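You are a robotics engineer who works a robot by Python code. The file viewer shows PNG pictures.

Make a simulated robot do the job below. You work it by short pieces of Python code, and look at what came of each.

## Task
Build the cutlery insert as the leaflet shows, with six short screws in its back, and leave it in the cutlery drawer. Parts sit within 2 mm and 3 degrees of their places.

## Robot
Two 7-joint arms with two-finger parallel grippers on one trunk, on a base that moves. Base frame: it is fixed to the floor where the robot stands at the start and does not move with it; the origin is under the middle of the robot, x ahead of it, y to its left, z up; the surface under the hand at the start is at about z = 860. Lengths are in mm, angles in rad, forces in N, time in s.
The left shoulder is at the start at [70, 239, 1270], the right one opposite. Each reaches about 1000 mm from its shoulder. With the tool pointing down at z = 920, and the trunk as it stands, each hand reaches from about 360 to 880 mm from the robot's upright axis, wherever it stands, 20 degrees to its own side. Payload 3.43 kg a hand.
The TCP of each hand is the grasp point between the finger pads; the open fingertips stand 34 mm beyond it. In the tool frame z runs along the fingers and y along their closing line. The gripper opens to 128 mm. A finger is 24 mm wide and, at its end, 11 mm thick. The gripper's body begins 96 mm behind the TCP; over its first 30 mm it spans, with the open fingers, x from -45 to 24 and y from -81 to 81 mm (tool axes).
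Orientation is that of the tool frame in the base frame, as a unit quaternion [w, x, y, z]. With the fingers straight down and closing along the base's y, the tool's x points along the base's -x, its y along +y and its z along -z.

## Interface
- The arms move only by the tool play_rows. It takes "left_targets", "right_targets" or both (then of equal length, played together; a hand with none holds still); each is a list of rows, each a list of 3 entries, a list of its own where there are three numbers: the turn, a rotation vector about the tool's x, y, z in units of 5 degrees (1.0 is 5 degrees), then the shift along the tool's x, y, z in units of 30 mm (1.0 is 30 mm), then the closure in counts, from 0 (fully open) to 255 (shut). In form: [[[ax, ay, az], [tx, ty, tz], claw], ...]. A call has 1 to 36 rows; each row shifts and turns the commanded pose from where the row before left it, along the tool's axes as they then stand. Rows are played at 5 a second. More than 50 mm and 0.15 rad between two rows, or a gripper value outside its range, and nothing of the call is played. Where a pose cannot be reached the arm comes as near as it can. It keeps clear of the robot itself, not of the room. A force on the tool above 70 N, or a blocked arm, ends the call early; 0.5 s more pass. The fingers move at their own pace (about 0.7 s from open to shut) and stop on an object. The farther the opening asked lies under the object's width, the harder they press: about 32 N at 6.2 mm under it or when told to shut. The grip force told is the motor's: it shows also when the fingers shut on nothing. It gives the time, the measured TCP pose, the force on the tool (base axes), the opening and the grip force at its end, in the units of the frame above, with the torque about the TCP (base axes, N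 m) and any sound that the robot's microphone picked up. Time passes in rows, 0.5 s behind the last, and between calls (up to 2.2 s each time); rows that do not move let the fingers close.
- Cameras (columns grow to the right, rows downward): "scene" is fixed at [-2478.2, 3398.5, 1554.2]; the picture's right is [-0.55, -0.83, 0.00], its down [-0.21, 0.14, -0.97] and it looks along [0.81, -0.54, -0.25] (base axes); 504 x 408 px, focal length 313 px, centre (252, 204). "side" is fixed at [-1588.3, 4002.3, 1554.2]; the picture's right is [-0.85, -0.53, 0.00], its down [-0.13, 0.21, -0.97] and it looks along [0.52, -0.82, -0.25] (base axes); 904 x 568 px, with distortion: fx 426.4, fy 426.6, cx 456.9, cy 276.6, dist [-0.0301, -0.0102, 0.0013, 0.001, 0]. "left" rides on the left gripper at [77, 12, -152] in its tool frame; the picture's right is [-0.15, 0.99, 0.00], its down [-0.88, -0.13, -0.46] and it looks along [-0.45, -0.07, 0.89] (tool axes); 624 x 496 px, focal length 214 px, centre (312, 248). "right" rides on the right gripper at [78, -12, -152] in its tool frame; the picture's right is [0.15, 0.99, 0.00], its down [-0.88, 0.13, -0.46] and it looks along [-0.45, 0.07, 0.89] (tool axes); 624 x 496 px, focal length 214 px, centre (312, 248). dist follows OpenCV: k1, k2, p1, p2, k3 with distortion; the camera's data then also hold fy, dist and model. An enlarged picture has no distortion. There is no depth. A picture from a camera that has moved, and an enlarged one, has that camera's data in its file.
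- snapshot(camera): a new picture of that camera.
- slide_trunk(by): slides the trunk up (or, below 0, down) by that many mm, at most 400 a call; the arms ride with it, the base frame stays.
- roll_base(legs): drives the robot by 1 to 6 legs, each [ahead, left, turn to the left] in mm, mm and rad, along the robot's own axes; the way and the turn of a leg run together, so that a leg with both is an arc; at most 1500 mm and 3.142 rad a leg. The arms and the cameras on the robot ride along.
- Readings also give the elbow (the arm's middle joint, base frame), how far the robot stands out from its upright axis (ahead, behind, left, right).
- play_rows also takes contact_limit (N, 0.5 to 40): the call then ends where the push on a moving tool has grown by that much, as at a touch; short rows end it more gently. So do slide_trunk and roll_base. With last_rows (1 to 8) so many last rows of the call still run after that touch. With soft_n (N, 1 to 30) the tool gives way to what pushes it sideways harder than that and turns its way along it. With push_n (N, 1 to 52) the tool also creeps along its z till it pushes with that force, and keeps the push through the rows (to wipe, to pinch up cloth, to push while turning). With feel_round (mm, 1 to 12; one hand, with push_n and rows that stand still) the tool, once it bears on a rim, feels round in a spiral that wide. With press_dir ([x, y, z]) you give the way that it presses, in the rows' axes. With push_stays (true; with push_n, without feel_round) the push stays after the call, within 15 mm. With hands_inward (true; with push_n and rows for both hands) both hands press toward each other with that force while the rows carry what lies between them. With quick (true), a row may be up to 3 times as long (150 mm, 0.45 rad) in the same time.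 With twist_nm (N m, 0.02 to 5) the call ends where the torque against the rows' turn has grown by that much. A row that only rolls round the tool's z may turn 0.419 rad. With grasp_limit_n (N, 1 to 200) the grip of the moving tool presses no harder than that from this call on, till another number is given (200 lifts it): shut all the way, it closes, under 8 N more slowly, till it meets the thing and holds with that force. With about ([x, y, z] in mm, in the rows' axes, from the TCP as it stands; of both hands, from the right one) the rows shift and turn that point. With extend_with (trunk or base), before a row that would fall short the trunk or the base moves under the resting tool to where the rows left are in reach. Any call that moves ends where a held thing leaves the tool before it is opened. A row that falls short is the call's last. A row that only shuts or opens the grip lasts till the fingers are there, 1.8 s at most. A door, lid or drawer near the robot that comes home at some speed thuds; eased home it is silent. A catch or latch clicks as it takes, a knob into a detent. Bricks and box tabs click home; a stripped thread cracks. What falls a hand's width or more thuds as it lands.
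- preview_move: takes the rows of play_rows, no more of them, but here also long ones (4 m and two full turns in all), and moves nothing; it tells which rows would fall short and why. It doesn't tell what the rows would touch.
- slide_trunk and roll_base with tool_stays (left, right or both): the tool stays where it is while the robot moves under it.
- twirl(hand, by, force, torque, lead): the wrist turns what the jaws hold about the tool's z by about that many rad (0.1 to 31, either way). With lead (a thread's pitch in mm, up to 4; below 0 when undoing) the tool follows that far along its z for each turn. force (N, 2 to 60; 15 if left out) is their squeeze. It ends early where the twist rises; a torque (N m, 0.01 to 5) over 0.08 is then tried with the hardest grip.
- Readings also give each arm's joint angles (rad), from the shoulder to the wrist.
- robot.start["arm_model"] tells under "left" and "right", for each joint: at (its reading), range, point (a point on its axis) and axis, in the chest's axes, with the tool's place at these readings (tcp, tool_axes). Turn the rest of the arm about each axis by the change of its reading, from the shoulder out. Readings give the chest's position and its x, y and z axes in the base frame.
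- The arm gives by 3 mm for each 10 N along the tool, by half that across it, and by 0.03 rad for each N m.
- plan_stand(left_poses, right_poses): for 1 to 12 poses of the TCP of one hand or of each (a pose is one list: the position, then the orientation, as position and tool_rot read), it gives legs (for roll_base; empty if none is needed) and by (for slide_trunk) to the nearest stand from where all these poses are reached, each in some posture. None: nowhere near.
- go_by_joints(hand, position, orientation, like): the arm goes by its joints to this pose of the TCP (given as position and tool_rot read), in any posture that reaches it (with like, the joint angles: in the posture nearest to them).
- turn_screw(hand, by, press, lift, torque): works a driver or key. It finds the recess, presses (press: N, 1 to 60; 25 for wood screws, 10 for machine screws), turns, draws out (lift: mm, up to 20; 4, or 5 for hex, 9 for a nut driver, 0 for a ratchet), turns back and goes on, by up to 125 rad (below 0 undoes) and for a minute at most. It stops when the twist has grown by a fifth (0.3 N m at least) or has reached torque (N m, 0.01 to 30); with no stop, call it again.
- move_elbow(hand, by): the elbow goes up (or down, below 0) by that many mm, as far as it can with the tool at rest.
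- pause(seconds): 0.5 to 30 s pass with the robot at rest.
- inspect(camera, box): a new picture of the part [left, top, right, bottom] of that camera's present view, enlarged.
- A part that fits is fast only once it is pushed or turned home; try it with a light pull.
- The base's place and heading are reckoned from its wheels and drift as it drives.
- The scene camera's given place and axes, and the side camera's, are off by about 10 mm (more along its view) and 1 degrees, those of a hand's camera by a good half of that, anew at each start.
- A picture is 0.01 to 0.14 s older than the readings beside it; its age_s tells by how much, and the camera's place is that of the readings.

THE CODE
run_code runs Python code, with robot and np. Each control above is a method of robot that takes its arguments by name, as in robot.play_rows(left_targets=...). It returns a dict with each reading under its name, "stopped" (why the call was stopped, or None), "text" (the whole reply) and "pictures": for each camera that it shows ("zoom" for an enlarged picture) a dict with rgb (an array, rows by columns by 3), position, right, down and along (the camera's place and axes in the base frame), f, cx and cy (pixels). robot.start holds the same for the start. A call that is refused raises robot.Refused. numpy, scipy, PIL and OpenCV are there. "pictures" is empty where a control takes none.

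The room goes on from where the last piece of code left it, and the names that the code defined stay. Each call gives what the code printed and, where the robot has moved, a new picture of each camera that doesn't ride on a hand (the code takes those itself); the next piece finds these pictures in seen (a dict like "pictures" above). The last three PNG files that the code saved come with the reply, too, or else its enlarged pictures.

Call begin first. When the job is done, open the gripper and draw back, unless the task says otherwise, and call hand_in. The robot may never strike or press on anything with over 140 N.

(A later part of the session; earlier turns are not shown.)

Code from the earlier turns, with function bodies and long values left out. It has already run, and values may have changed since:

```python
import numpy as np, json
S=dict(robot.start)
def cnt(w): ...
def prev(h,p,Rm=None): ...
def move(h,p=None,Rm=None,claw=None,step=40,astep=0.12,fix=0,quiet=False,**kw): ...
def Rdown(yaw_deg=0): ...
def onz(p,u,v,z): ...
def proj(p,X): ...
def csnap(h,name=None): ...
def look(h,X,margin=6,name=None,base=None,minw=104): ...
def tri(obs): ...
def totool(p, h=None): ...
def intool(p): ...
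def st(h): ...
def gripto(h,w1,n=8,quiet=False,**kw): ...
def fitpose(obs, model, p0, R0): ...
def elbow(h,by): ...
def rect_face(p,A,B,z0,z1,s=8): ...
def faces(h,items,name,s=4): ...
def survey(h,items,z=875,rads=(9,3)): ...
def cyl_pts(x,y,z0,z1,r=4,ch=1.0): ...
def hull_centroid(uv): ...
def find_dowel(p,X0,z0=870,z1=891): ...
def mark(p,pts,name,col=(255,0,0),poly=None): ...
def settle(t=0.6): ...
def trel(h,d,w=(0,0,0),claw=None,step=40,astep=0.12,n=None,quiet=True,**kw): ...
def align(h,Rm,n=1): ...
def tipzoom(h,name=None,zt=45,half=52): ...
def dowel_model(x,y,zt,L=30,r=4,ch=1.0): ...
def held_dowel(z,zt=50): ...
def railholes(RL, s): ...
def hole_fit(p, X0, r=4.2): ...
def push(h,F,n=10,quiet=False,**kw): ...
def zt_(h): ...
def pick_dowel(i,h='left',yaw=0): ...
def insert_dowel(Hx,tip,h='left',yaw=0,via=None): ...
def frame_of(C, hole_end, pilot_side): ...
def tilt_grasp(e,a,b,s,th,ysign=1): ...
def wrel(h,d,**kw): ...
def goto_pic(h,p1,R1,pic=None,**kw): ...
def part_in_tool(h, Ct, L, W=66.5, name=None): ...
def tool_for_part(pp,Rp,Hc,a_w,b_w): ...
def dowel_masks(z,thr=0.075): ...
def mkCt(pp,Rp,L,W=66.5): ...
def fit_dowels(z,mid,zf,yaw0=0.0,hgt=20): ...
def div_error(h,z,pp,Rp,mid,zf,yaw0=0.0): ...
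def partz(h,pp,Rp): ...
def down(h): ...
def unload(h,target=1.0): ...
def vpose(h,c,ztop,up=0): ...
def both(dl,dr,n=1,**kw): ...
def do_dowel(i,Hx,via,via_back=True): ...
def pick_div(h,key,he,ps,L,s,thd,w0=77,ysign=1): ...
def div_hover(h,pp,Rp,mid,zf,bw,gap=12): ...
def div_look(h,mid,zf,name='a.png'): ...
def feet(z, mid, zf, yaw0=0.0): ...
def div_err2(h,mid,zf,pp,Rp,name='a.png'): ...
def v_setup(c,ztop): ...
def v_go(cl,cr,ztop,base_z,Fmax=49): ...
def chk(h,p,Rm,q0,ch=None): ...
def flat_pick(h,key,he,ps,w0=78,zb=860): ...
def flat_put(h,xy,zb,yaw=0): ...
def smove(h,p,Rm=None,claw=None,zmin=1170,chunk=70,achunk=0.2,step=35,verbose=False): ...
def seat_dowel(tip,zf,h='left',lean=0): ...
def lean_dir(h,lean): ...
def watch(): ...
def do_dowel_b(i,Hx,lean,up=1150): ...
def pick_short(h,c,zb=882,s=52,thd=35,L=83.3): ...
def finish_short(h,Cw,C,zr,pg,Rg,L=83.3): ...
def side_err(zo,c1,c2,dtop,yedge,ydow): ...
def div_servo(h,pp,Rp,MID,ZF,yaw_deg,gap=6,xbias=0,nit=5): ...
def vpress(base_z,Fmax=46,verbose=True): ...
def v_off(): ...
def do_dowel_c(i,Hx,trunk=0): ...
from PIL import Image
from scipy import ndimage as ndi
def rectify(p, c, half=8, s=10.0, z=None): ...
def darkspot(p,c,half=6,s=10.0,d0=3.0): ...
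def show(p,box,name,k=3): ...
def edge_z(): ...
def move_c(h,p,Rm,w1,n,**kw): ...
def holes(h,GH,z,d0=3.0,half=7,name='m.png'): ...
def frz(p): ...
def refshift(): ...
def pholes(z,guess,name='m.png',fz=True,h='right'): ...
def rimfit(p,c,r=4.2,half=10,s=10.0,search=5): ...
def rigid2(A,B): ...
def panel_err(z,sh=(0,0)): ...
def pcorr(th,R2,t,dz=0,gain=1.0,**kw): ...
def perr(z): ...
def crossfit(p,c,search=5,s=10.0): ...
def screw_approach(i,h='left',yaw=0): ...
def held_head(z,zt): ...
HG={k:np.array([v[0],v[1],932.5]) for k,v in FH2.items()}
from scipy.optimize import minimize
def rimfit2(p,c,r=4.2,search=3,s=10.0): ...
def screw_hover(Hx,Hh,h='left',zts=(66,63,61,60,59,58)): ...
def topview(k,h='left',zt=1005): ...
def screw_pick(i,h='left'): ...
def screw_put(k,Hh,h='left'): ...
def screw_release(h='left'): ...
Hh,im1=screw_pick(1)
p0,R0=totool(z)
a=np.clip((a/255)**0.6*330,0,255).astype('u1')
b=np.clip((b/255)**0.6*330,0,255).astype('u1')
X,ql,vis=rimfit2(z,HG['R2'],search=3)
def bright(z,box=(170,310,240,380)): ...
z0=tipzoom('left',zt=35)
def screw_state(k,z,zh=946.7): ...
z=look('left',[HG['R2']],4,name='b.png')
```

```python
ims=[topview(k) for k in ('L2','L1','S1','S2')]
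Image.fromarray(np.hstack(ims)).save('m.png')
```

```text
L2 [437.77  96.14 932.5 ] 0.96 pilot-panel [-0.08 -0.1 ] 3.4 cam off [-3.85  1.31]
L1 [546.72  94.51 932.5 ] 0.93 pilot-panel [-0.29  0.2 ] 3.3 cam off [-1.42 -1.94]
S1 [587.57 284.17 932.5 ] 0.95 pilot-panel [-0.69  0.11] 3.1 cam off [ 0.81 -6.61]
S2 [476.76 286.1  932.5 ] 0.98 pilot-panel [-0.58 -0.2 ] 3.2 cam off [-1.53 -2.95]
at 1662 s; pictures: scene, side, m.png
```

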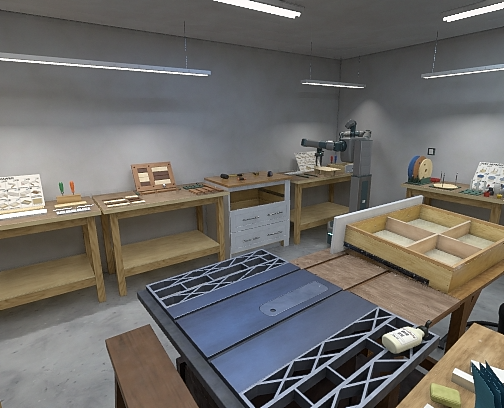

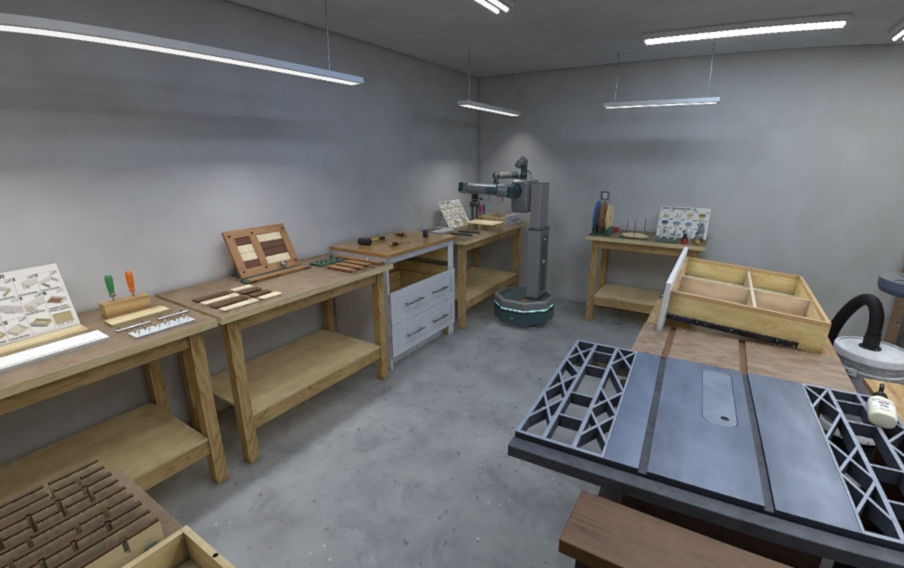

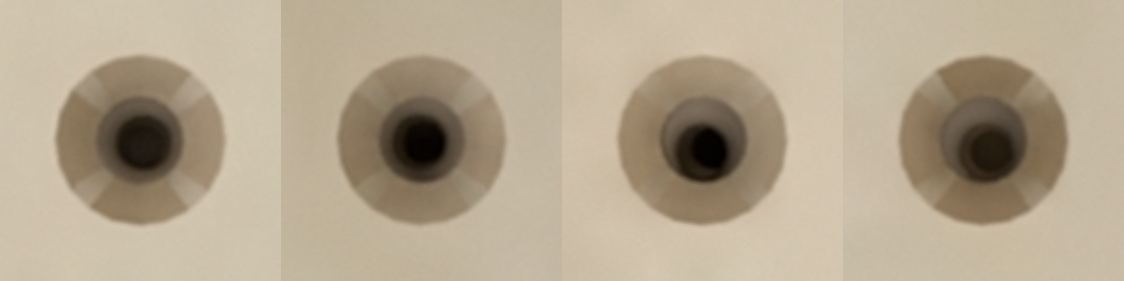

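```python
def shank_y(rgb_z,Hh):
    T=intool(rgb_z); c=np.array([Hh[0],Hh[1],Hh[2]+17.5]); im,X,_=rectify(T,c,half=4,s=10)
    g=im.astype(float).mean(2)[35:46].mean(0); d=np.diff(ndi.gaussian_filter1d(g,1))
    ys=X[40,:,1]; ym=(ys[1:]+ys[:-1])/2; sel=(ym>Hh[1]-3.4)&(ym<Hh[1]-0.4)
    j=np.argmax(np.where(sel,d,-1e9)); return ym[j]+1.95,d[j]
def do_screw(i,k):
    Hh,im1=screw_pick(i)
    z=tipzoom('left',zt=35); sy,qq=shank_y(z,Hh); print('  shank y',round(sy,2),round(qq,1))
    Ht=Hh.copy(); Ht[1]=np.clip(sy,Hh[1]-1.2,Hh[1]+1.2)-0.15
    ht=screw_put(k,Ht)
    z0=tipzoom('left',zt=35)
    assert ht<19.5
    trel('left',[0,(Ht[1]-Hh[1])*0.7,-0.5]); gripto('left',9,8,quiet=True)
    z1=tipzoom('left',zt=35); h0,_=held_head(z0,Hh[2])
    Image.fromarray(np.hstack([bright(z),bright(z0),bright(z1)])).resize((1260,420),Image.BICUBIC).save('a.png')
    screw_state(k,z1)
    return Hh
def finish_screw(k):
    gripto('left',13,6,quiet=True); gripto('left',22,3,quiet=True)
    z=tipzoom('left',zt=35); screw_state(k,z)
    r=trel('left',[0,0,-35],step=8,contact_limit=3); assert not r['stopped']
    move('left',[HG[k][0]+50,HG[k][1]-10,1008],Rdown(0),claw=cnt(50),quiet=True); settle()
    z2=look('left',[HG[k]],4); screw_state(k,z2)
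    Image.fromarray(np.hstack([z['rgb'][150:350,212:412],z2['rgb'][150:350,212:412]])).resize((800,400),Image.BICUBIC).save('b.png')
Hh=do_screw(2,'L2')
```

```text
picked 2 e [-0.01  0.05  0.97] head [-0.7  -0.7  26.97] 0.89 w 6.4
  shank y -1.0 16.8
  hole [437.43  92.29 932.5 ] 0.89 1.0 e [-0.05 -1.64  7.89]
  hole [438.64  93.63 932.5 ] 0.73 0.7 e [-0.58 -0.5   3.62]
  hole [437.16  93.15 932.5 ] 0.74 0.63 e [ 0.37 -0.07  0.21]
   14.5 [1.11 0.1  0.02]
   14.5 [-0.15  1.09  2.39]
   14.4 [1.44 0.3  2.52]
   14.3 [-1.01  0.36  7.25]
  head now (array([-0.8 , -0.6 , 26.97]), 0.72)
L2 hole [437.21  93.47 932.5 ] 0.85 0.61 head-hole [0.6 0.1] 0.91 height if upright 15.5 cam off [-75.42  11.58]
at 1697 s; pictures: scene, side, a.png
```

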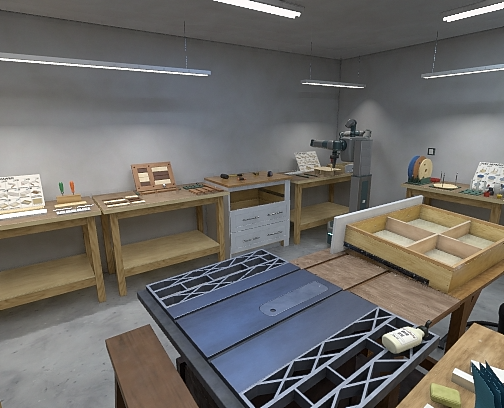

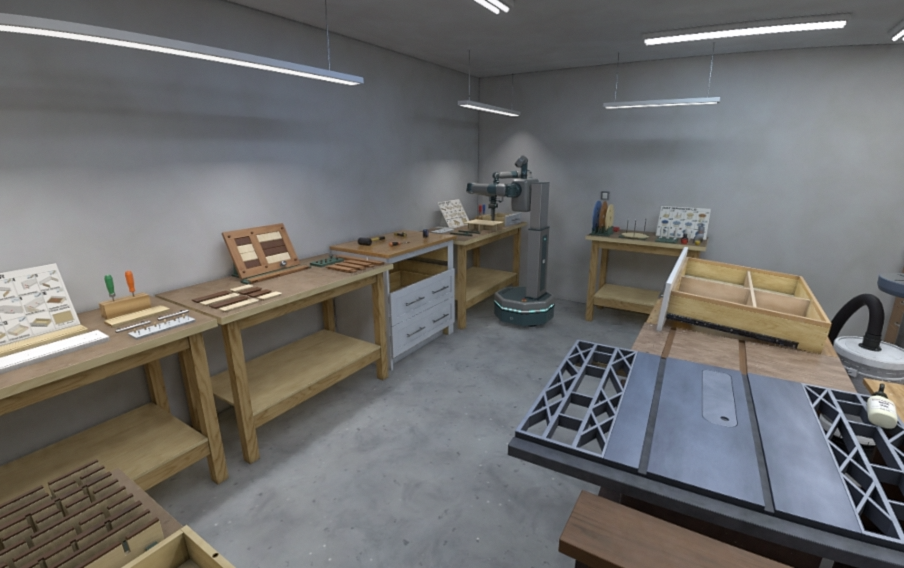

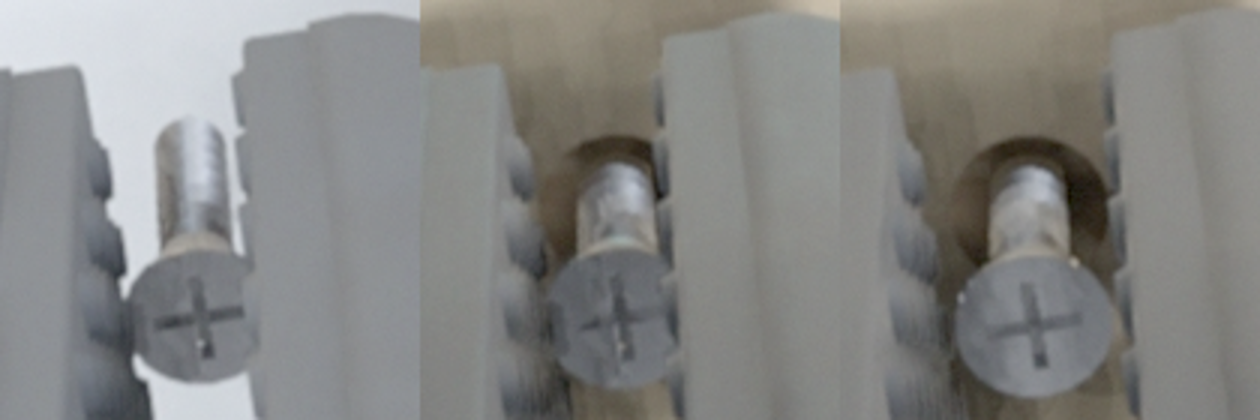

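```python
finish_screw('L2')
Hh=do_screw(3,'L1')
```

```text
L2 hole [437.36  93.54 932.5 ] 0.98 0.77 head-hole [0.5 0. ] 0.97 height if upright 15.3 cam off [-75.77  11.02]
L2 hole [437.09  94.4  932.5 ] 0.99 0.52 head-hole [1.1 0. ] 0.8 height if upright 22.9 cam off [-24.88  -3.13]
picked 3 e [ 0.49  0.14 -1.06] head [ 0.5  -0.7  24.94] 0.85 w 6.3
  shank y -0.7 17.7
  hole [546.84  92.32 932.5 ] 0.84 1.0 e [-0.71 -1.87  8.15]
  hole [548.28  94.85 932.5 ] 0.77 1.0 e [ 0.65 -1.51  3.59]
  hole [547.02  93.17 932.5 ] 0.69 0.86 e [ 0.38 -0.95  2.11]
  hole [545.28  92.8  932.5 ] 0.61 0.76 e [ 1.37 -0.34 -1.07]
  hole [543.94  92.61 932.5 ] 0.43 1.0 e [ 3.4  -0.86  1.11]
Traceback (most recent call last):
  File "code185", line 2, in <module>
    Hh=do_screw(3,'L1')
  File "code184", line 10, in do_screw
    ht=screw_put(k,Ht)
  File "code179", line 25, in screw_put
    X,zt=screw_hover(Hx,Hh,h); HG[k]=X
         ~~~~~~~~~~~^^^^^^^^^
  File "code174", line 19, in screw_hover
    assert ql>0.5 and vis>0.35
           ^^^^^^^^^^^^^^^^^^^
AssertionError
at 1734 s; pictures: scene, side, b.png, a.png
```

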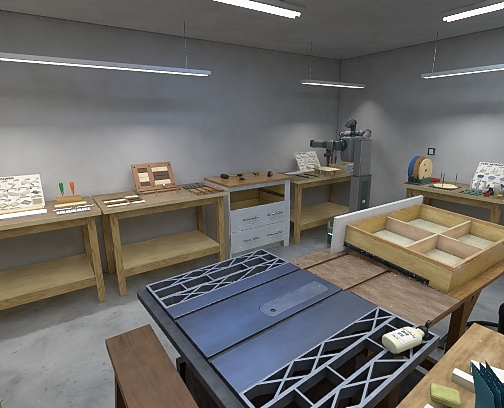

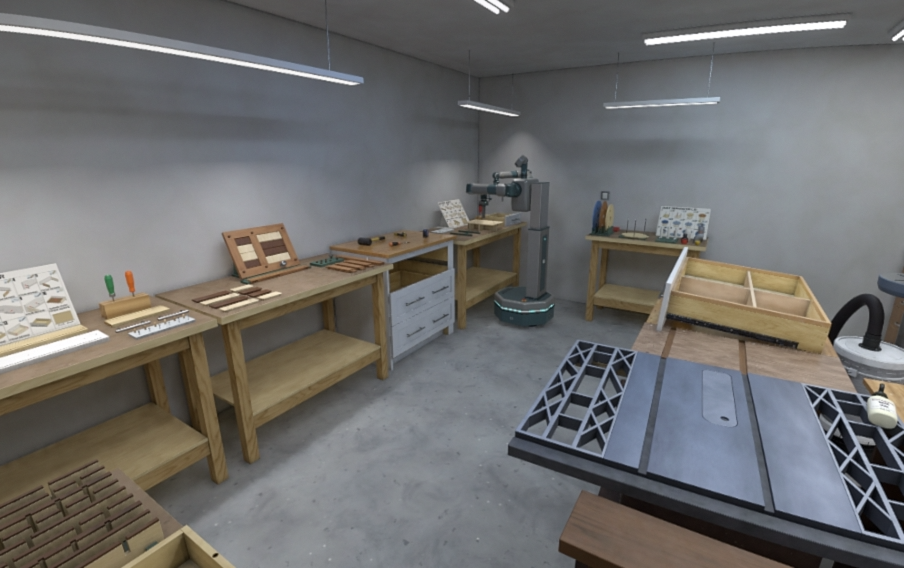

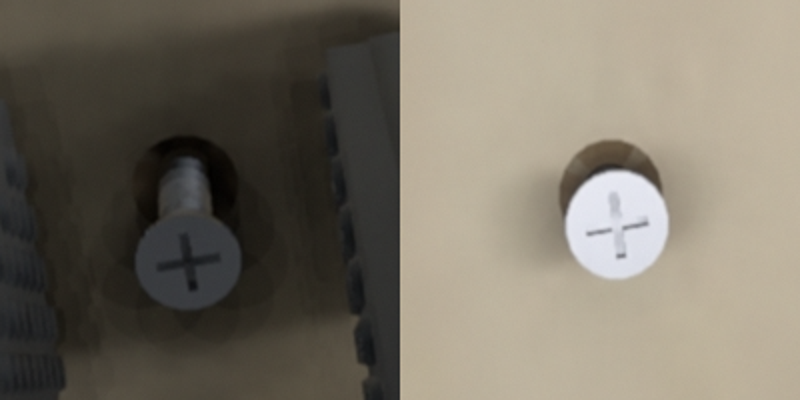

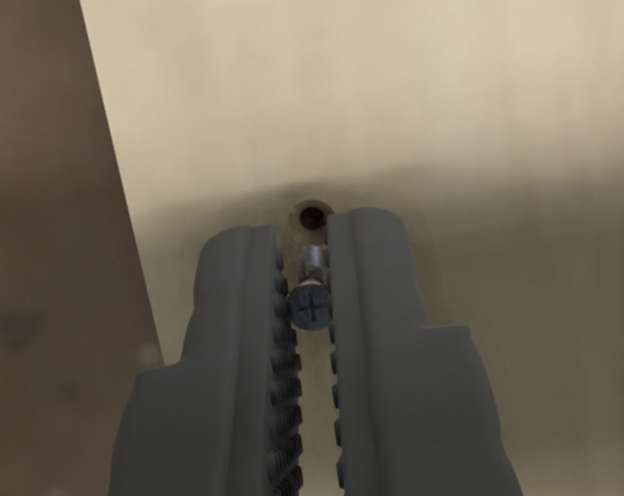

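```python
def borefit(p,c,r=2.1,search=4,s=10.0):
    c=np.array([c[0],c[1],930.4]); im,X,_=rectify(p,c,search+4,s); f=im.astype(float); g=ndi.gaussian_filter(np.log(f.mean(2)+5),1.0)
    n=g.shape[0]; m=(n-1)/2; a=np.linspace(0,2*np.pi,60,endpoint=False); ca,sa=np.cos(a),np.sin(a)
    M=lambda A,c_:ndi.map_coordinates(A,c_,order=1,mode='nearest')
    def sc(i,j): return np.mean(np.tanh((M(g,[i+(r+.25)*s*ca,j+(r+.25)*s*sa])-M(g,[i+(r-.25)*s*ca,j+(r-.25)*s*sa]))/0.35))
    best=max((sc(m+di,m+dj),m+di,m+dj) for di in np.arange(-search*s,search*s+1,2) for dj in np.arange(-search*s,search*s+1,2))
    o=minimize(lambda v:-sc(*v),best[1:],method='Nelder-Mead',options=dict(xatol=.05,fatol=1e-4,initial_simplex=np.array(best[1:])+np.vstack([np.zeros(2),np.eye(2)])))
    i,j=o.x
    return np.array([c[0]-(i-m)/s,c[1]-(j-m)/s,932.5]),round(-o.fun,2)
z=tipzoom('left',zt=50); print(borefit(z,np.array([546.5,93,0]),search=5))
def screw_hover(Hx,Hh,h='left',zts=(66,63,61,60,59,58)):
    for it,zt in enumerate(zts):
        z=tipzoom(h,'a.png',zt=50); p0,R0=totool(z); X,ql=borefit(z,Hx,search=6 if it==0 else 3)
        e=R0.T@(X-p0)-np.array([Hh[0],Hh[1]+0.15,zt]); print('  hole',X,ql,'e',e)
        assert ql>0.5
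        Hx=X
        if (it>0 or zts[0]<63) and np.abs(e[:2]).max()<0.45 or it==len(zts)-1: break
        trel(h,[e[0]*0.75,e[1]*0.75,max(e[2],0.5)],step=4); settle()
    return X,e[2]+zt
def screw_lower(Hh,zt,h='left'):
    r=trel(h,[0,0,zt-Hh[2]-27],step=3,contact_limit=3)
    r=trel(h,[0,0,15],step=0.8,contact_limit=2.5); settle()
    for n in range(9):
        F=np.array(S[h+'_mean force']); ht=zt_(h)-Hh[2]-932.5; print('  ',round(ht,1),F)
        if F[2]>3.0: break
        wrel(h,[0.15*F[0],0.15*F[1],-0.9]); settle()
    return ht
Hh=np.array([0.5,-0.7,24.94])
X,zt=screw_hover(np.array([546.5,93,932.5]),Hh+[0,-0.15,0],zts=(60,59,58,57)); HG['L1']=X
ht=screw_lower(Hh,zt)
z0=tipzoom('left',zt=35)
if ht<19.5: trel('left',[0,0,-0.5]); gripto('left',9,8,quiet=True)
z1=tipzoom('left',zt=35)
Image.fromarray(np.hstack([bright(z0),bright(z1)])).resize((840,420),Image.BICUBIC).save('a.png')
```

```text
(array([547.21,  94.01, 932.5 ]), np.float64(0.98))
  hole [547.21  94.01 932.5 ] 0.98 e [0.14 0.54 0.1 ]
  hole [547.42  93.05 932.5 ] 0.98 e [-0.16 -0.48  0.93]
  hole [547.03  94.43 932.5 ] 0.98 e [-1.72  0.01  1.06]
  hole [547.33  93.46 932.5 ] 0.99 e [-0.84 -0.21  1.05]
   18.0 [-0.2  -1.82 -0.79]
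   14.4 [0.26 0.87 0.14]
   15.5 [-1.19 -0.23  1.48]
   14.7 [-0.24 -0.07  3.13]
at 1748 s; pictures: scene, side, a.png
```

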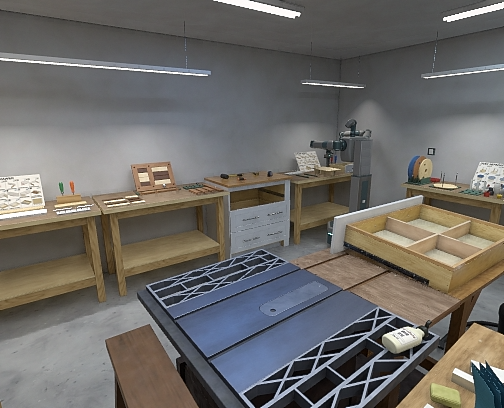

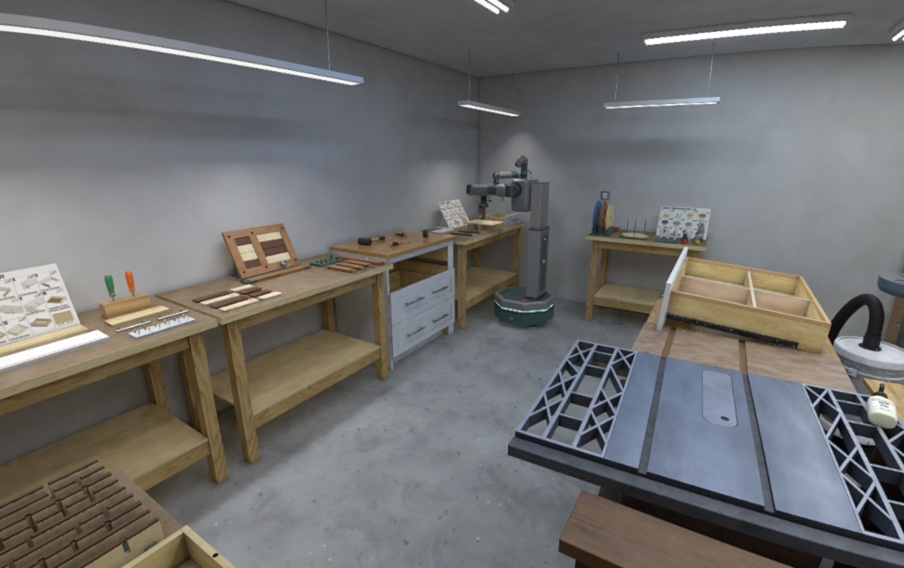

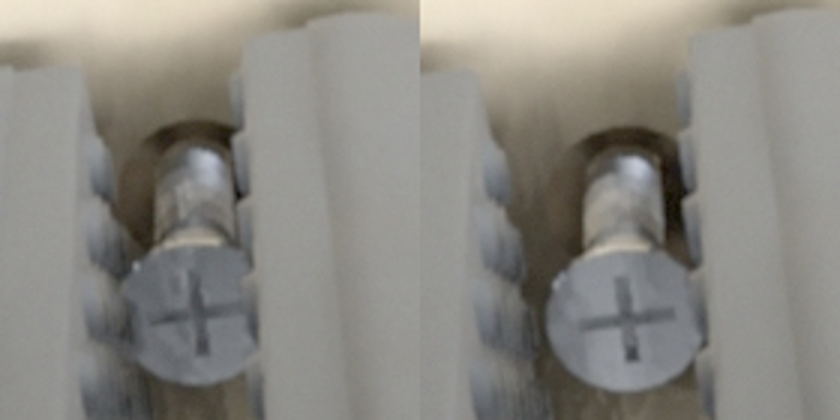

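```python
finish_screw('L1')
Hh=do_screw(4,'S2')
```

```text
L1 hole [547.89  94.26 932.5 ] 0.94 0.77 head-hole [ 0.5 -0.4] 0.96 height if upright 15.5 cam off [-75.19  10.89]
L1 hole [546.94  94.27 932.5 ] 0.99 0.53 head-hole [ 1.  -0.3] 0.83 height if upright 22.1 cam off [-25.94   0.4 ]
picked 4 e [ 0.16 -0.36  0.11] head [ 0.   -0.7  26.11] 0.87 w 6.3
  shank y -0.9 17.7
  hole [477.35 284.15 932.5 ] 0.89 e [-1.38 -2.36  6.54]
  hole [477.39 283.7  932.5 ] 0.86 e [-0.34 -1.24  1.73]
  hole [477.44 285.45 932.5 ] 0.84 e [-0.16 -0.78  2.01]
  hole [478.18 284.41 932.5 ] 0.83 e [ 0.02 -0.21  1.08]
   14.1 [ 1.26 -1.36 -0.16]
   13.9 [-0.31  0.42  1.56]
   13.7 [-0.14 -0.81  4.12]
  head now (array([-0.1 , -0.7 , 26.11]), 0.72)
S2 hole [477.97 283.75 932.5 ] 0.95 0.54 head-hole [0.2 0.1] 0.92 height if upright 14.6 cam off [-75.56  11.6 ]
at 1794 s; pictures: scene, side, b.png, a.png
```

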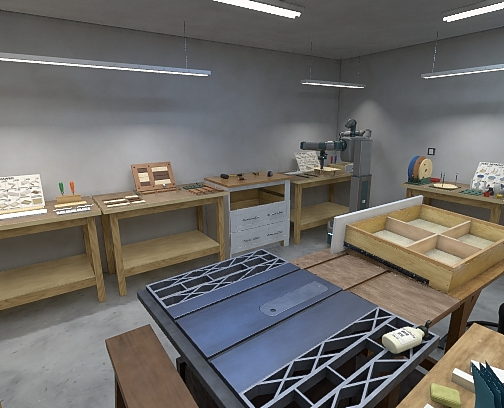

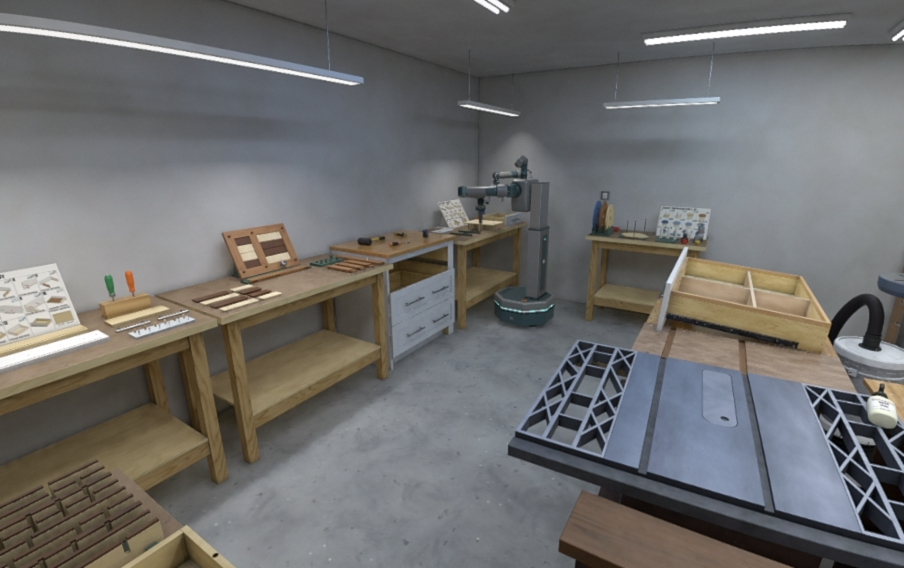

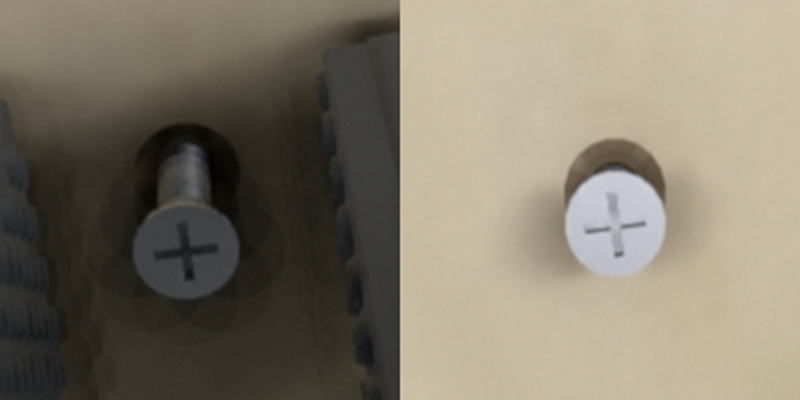

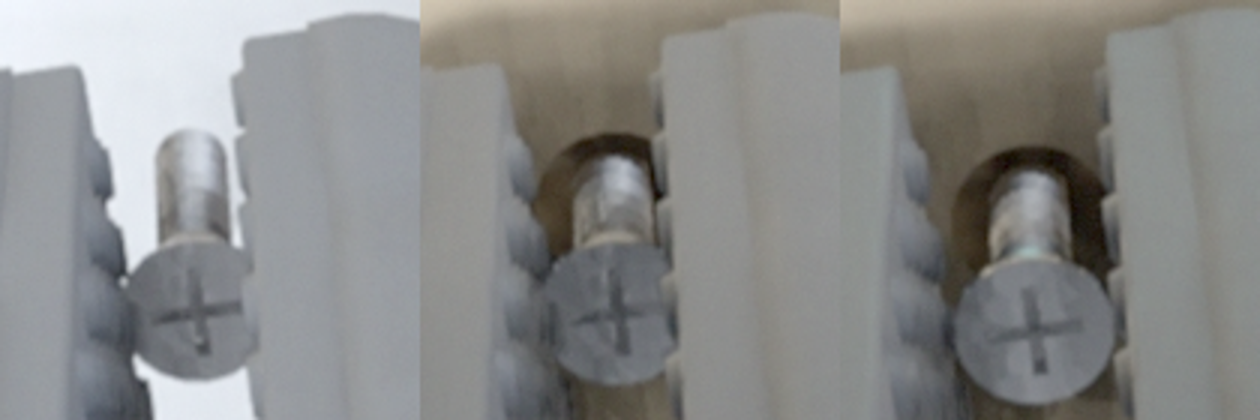

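```python
finish_screw('S2')
Hh=do_screw(5,'S1')
```

```text
S2 hole [478.27 283.39 932.5 ] 0.99 0.74 head-hole [0.1 0. ] 0.97 height if upright 14.4 cam off [-76.25  10.96]
S2 hole [477.29 285.15 932.5 ] 0.99 0.47 head-hole [0.7 0. ] 0.82 height if upright 19.8 cam off [-25.69   0.51]
picked 5 e [-0.74  0.16 -0.7 ] head [-1.1 -0.7 25.3] 0.87 w 6.5
  shank y -0.8 15.9
  hole [588.09 283.49 932.5 ] 0.89 e [1.87 0.9  6.92]
  hole [588.41 283.33 932.5 ] 0.89 e [-0.3  -0.73  3.89]
  hole [587.74 284.68 932.5 ] 0.88 e [0.51 0.15 0.84]
  hole [587.09 282.69 932.5 ] 0.95 e [-1.52 -0.1   1.16]
  hole [586.71 284.43 932.5 ] 0.86 e [ 1.01 -0.37 -0.47]
  hole [587.3  283.16 932.5 ] 0.87 e [ 0.32 -0.17  0.68]
   14.7 [ 1.12 -0.43 -0.43]
   14.7 [ 1.57 -0.35  2.13]
   14.6 [ 1.43 -0.12  4.74]
  head now (array([-1.1, -0.7, 25.3]), 0.91)
S1 hole [587.89 282.41 932.5 ] 0.97 0.48 head-hole [ 0.5 -0.2] 0.95 height if upright 15.3 cam off [-77.85  10.16]
at 1842 s; pictures: scene, side, b.png, a.png
```

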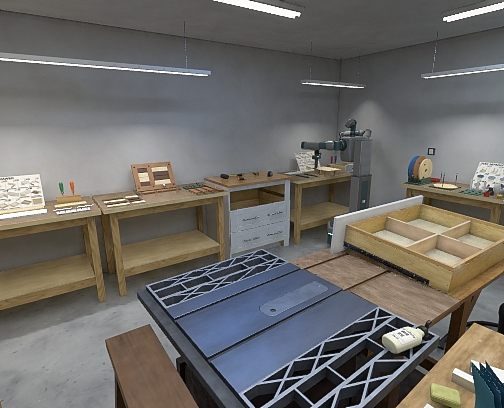

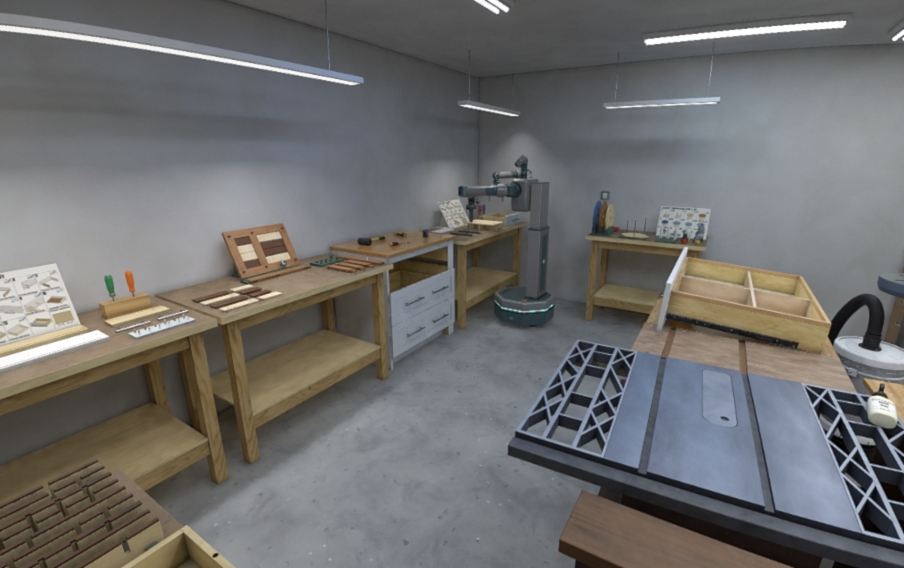

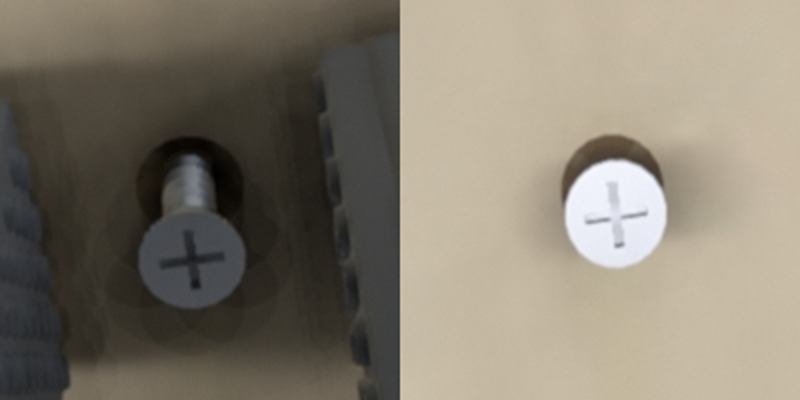

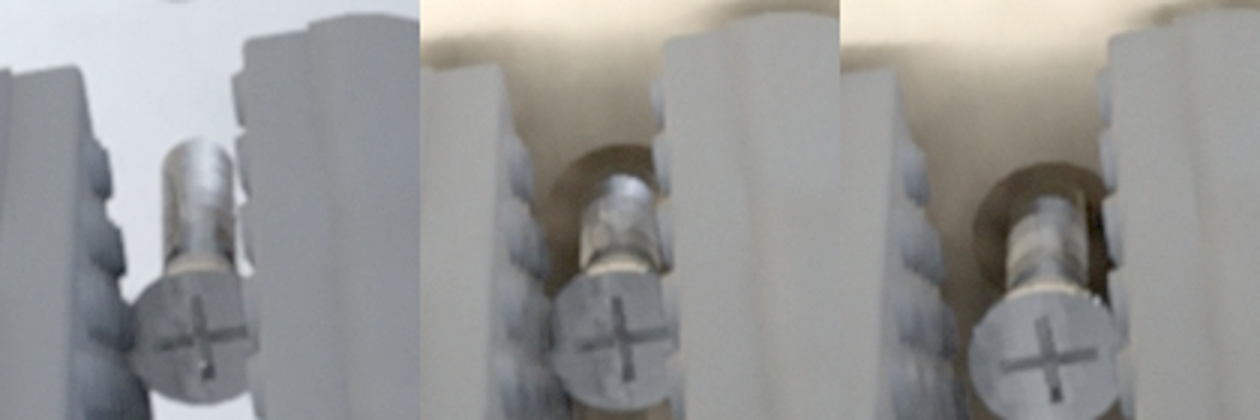

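```python
finish_screw('S1')
move('left',[520,330,1120],Rdown(0),claw=cnt(100),quiet=True)
pl=csnap('left','l.png')
move('left',[520,520,1120],Rdown(0),quiet=True)
print(prev('right',[640,-255,1100],Rdown(0)))
smove('right',[640,-255,1100],Rdown(0),zmin=1250,verbose=True); st('right'); settle()
pr=csnap('right','r.png')
zd=look('right',np.array([[750,-310,1060],[750,-200,1060],[750,-310,920],[750,-200,920]]),margin=8,name='a.png')
```

```text
S1 hole [588.02 283.87 932.5 ] 0.99 0.8 head-hole [ 0.6 -0.4] 0.98 height if upright 15.6 cam off [-78.28  10.49]
S1 hole [587.08 284.95 932.5 ] 0.99 0.53 head-hole [ 1.  -0.7] 0.85 height if upright 22.2 cam off [-24.87  -1.01]
every row is in reach
[537.4, -143.6, 1140.0] [278.5, -369.4, 1386.4]
[559.0, -166.9, 1131.5] [285.2, -370.0, 1377.0]
[580.5, -187.8, 1124.1] [289.3, -369.3, 1368.0]
[602.5, -210.4, 1115.8] [296.3, -363.5, 1363.7]
[617.9, -233.6, 1110.3] [301.6, -362.8, 1359.7]
[640.3, -254.5, 1099.2] [312.4, -358.6, 1350.5]
  q [1.88, 1.005, -1.908, 1.449, -1.398, 1.517, -2.731] elbow [312.4, -358.6, 1350.5] out [694.0, 299.0, 648.0, 662.0]
at 1859 s; pictures: scene, side, l.png, r.png, a.png
```

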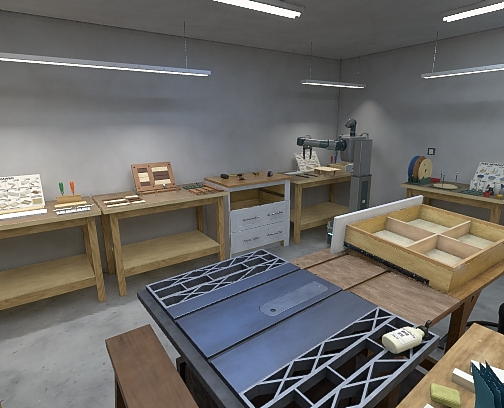

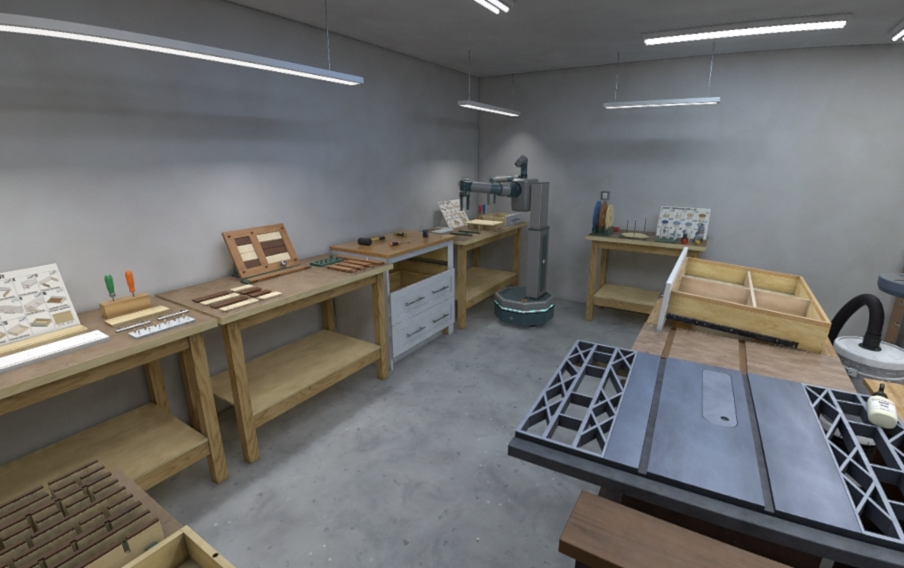

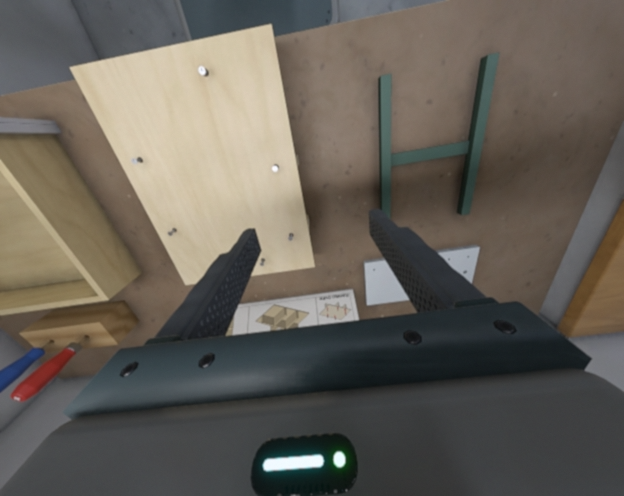

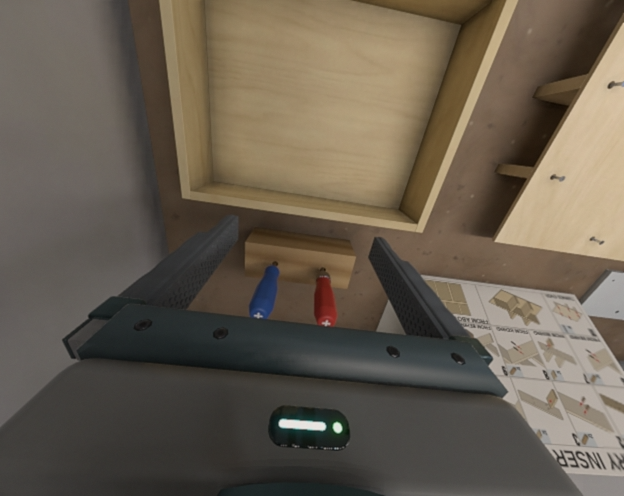

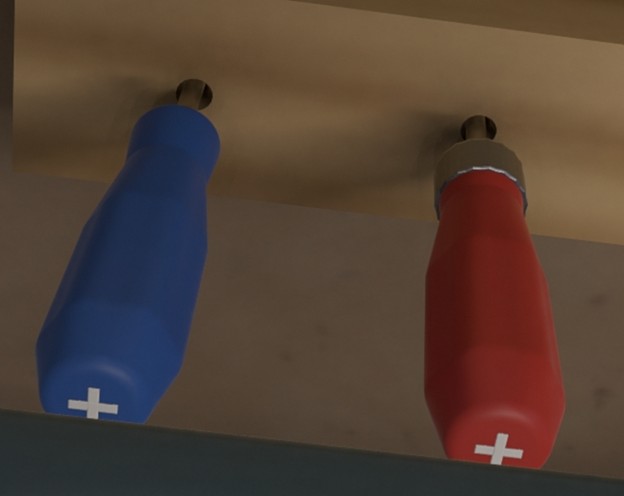

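```python
zd0=zd
smove('right',[660,-225,1125],Rdown(-90),zmin=1250,achunk=0.5)
smove('right',[680,-225,1125],Rdown(-180),zmin=1250,achunk=0.5); st('right'); settle()
zt1=look('right',np.array([[750,-214,1058],[750,-214,930]]),margin=20,name='a.png')
print(zt1['position'])
Image.fromarray(rectify(zt1,np.array([750,-214,1040.]),half=25,s=12)[0]).save('b.png')
```

```text
q [1.97, 0.855, -2.054, 1.309, -1.281, 1.473, 0.372] elbow [349.7, -314.9, 1386.6] out [785.0, 299.0, 648.0, 625.0]
[ 765.45 -216.61 1284.08]
at 1872 s; pictures: scene, side, a.png, b.png
```

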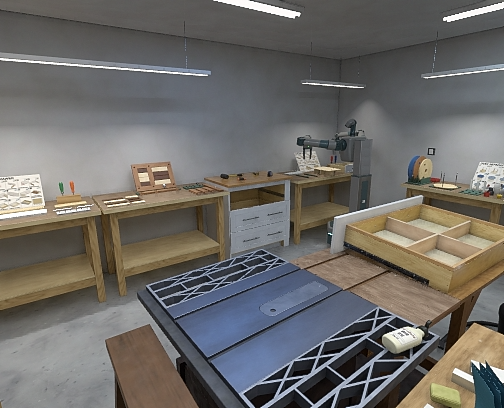

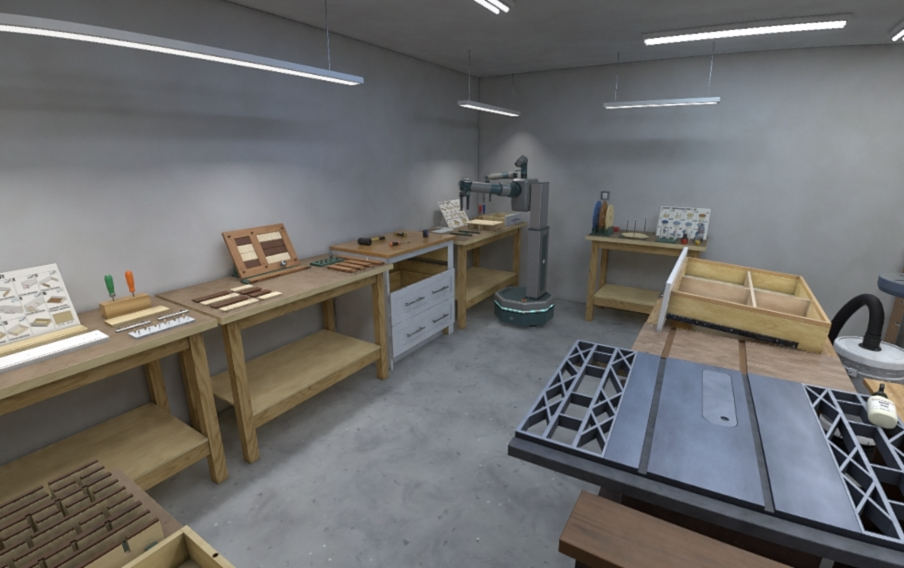

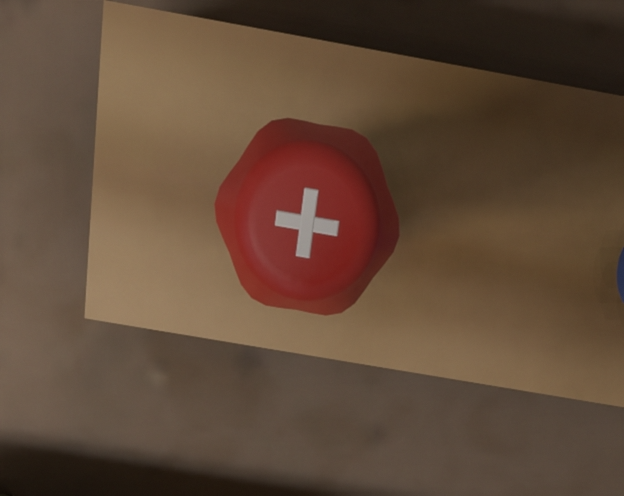

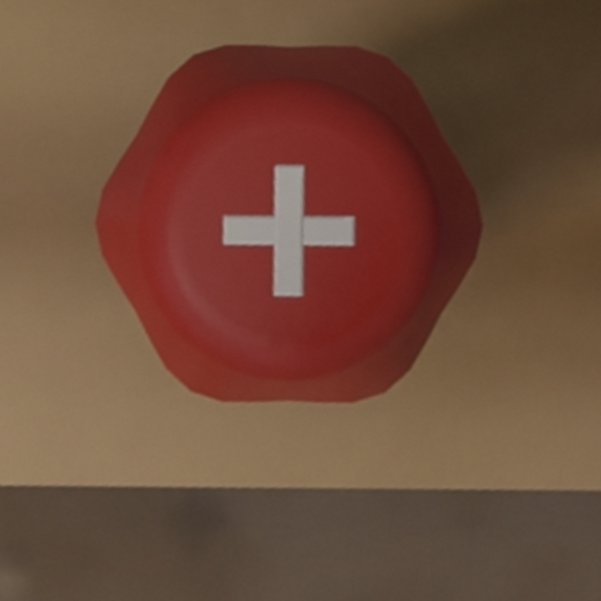

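```python
top,res=tri([(zd0,(498.5,452)),(zt1,(307,223))]); print('top',top,res)
print('hole',onz(zd0,478,129,929.),'blue hole',onz(zd0,194,95,929.))
smove('right',[750,-100,1100],Rdown(-90),zmin=1250,achunk=0.5); settle()
zs1=look('right',np.array([[755,-214,1058],[755,-214,930]]),margin=10,name='a.png'); print(zs1['position'])
pr=csnap('right','r.png')
```

```text
top [ 756.7  -214.09 1058.61] [0.72, 0.72]
hole [ 757.59 -212.09  929.  ] blue hole [ 757.19 -298.42  929.  ]
[ 739.5   -16.07 1257.17]
at 1879 s; pictures: scene, side, a.png, r.png
```

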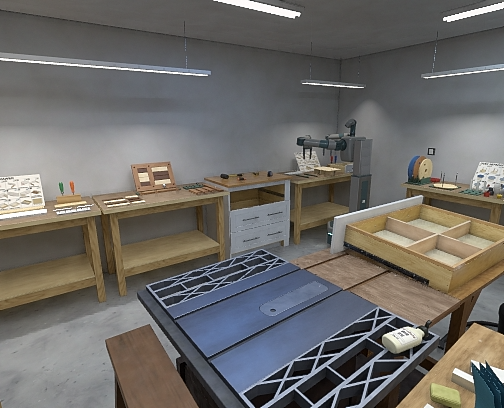

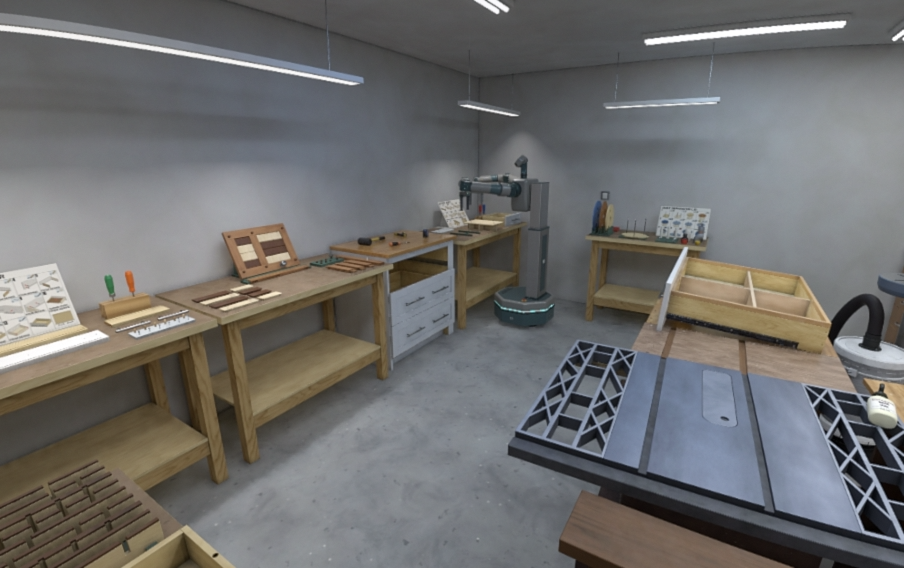

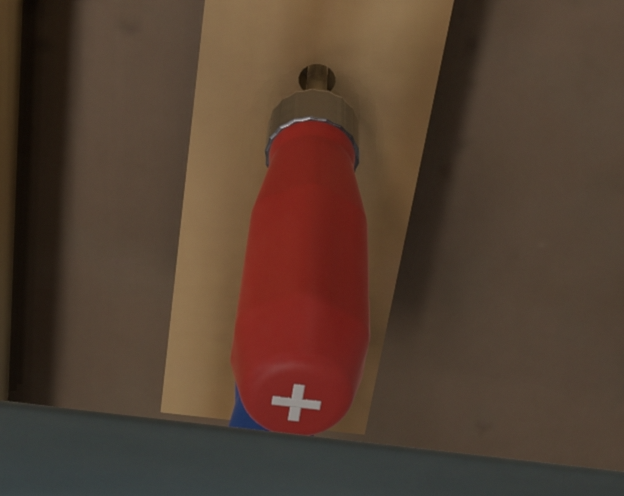

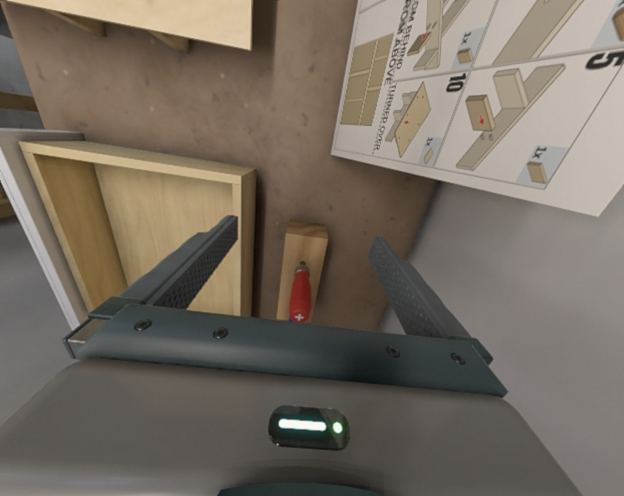

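```python
print('top',onz(zs1,296,403,1058.6),'hole',onz(zs1,317,77,929.), tri([(zd0,(478,129)),(zs1,(317,77))]))
def whitecross(z,c,half=14):
    im,X,_=rectify(z,c,half,10); f=im.astype(float); m=(f[...,1]>0.7*f[...,0])&(f[...,1]>np.percentile(f[...,1],99)*0.7)
    red=ndi.binary_fill_holes(ndi.binary_closing(f[...,0]>1.6*f[...,1],iterations=2)); m&=red
    lab,n=ndi.label(m); k=np.argmax(ndi.sum(m,lab,range(1,n+1)))+1; m=lab==k
    return X[m].mean(0),m.sum()/100.
move('right',[757,-213.5,1125],Rdown(-90),claw=cnt(55),quiet=True)
move('right',[757,-213.5,1105],Rdown(-90),fix=1,quiet=True); settle(); st('right')
z=look('right',np.array([[757,-214,1058],[757,-214,930]]),margin=10,name='a.png'); p0,R0=totool(z)
X,A=whitecross(z,top); print(X,A,R0.T@(X-p0),p0,R0[:,2])
```

```text
top [ 753.29 -212.91 1058.6 ] hole [ 753.3  -211.35  929.  ] (array([ 754.56, -211.5 ,  931.11]), [1.79, 1.79])
  q [1.77, 0.672, -1.848, 0.918, -1.353, 1.548, -1.353] elbow [415.9, -254.4, 1344.1] out [825.0, 299.0, 648.0, 559.0]
[ 754.26 -211.58 1058.61] 40.29 [ 1.66 -0.57 45.03] [ 755.13 -213.41 1103.63] [-0.01  0.   -1.  ]
at 1883 s; pictures: scene, side, a.png
```

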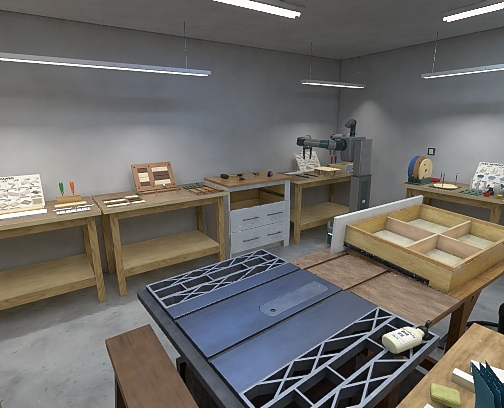

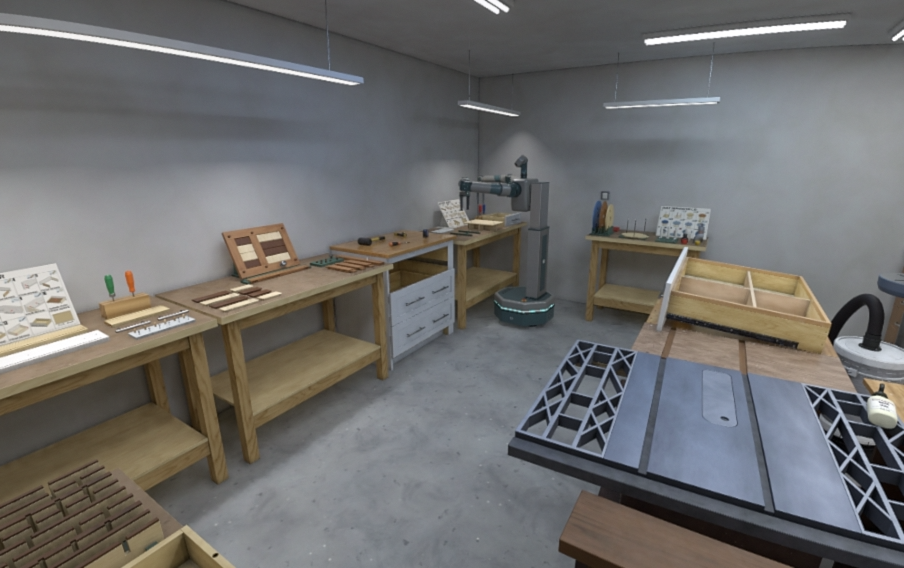

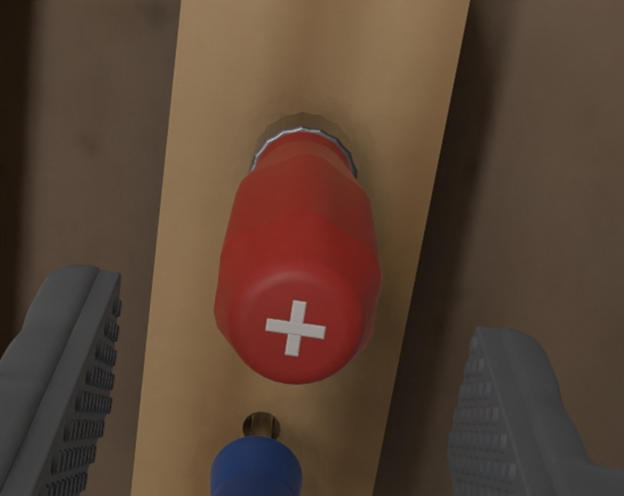

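```python
za=z; Xa=X
trel('right',[1.5,-0.5,50],step=12,contact_limit=4); settle()
z=look('right',np.array([X,X-[0,0,60]]),margin=14); p0,R0=totool(z); Xb,A=whitecross(z,Xa); print(Xb,A,R0.T@(Xb-p0),p0)
e=R0.T@(Xb-p0)
trel('right',[e[0]*0.8,e[1]*0.8,p0[2]-1020],step=10,contact_limit=4); settle()
z=look('right',np.array([X,X-[0,0,60]]),margin=14,name='a.png'); p0,R0=totool(z); Xc,A=whitecross(z,Xa); print(Xc,A,R0.T@(Xc-p0),p0,R0[:,2])
print(tri([(za,proj(za,Xa)),(z,proj(z,Xc))]))
```

```text
[ 753.62 -211.28 1058.61] 40.04 [ 1.75  0.54 -6.3 ] [ 753.04 -213.   1052.31]
[ 754.26 -210.79 1058.61] 40.39 [ -0.77   0.54 -38.11] [ 753.55 -209.85 1020.51] [-0.  0. -1.]
(array([ 754.4 , -212.63, 1056.01]), [0.05, 0.05])
at 1888 s; pictures: scene, side, a.png
```

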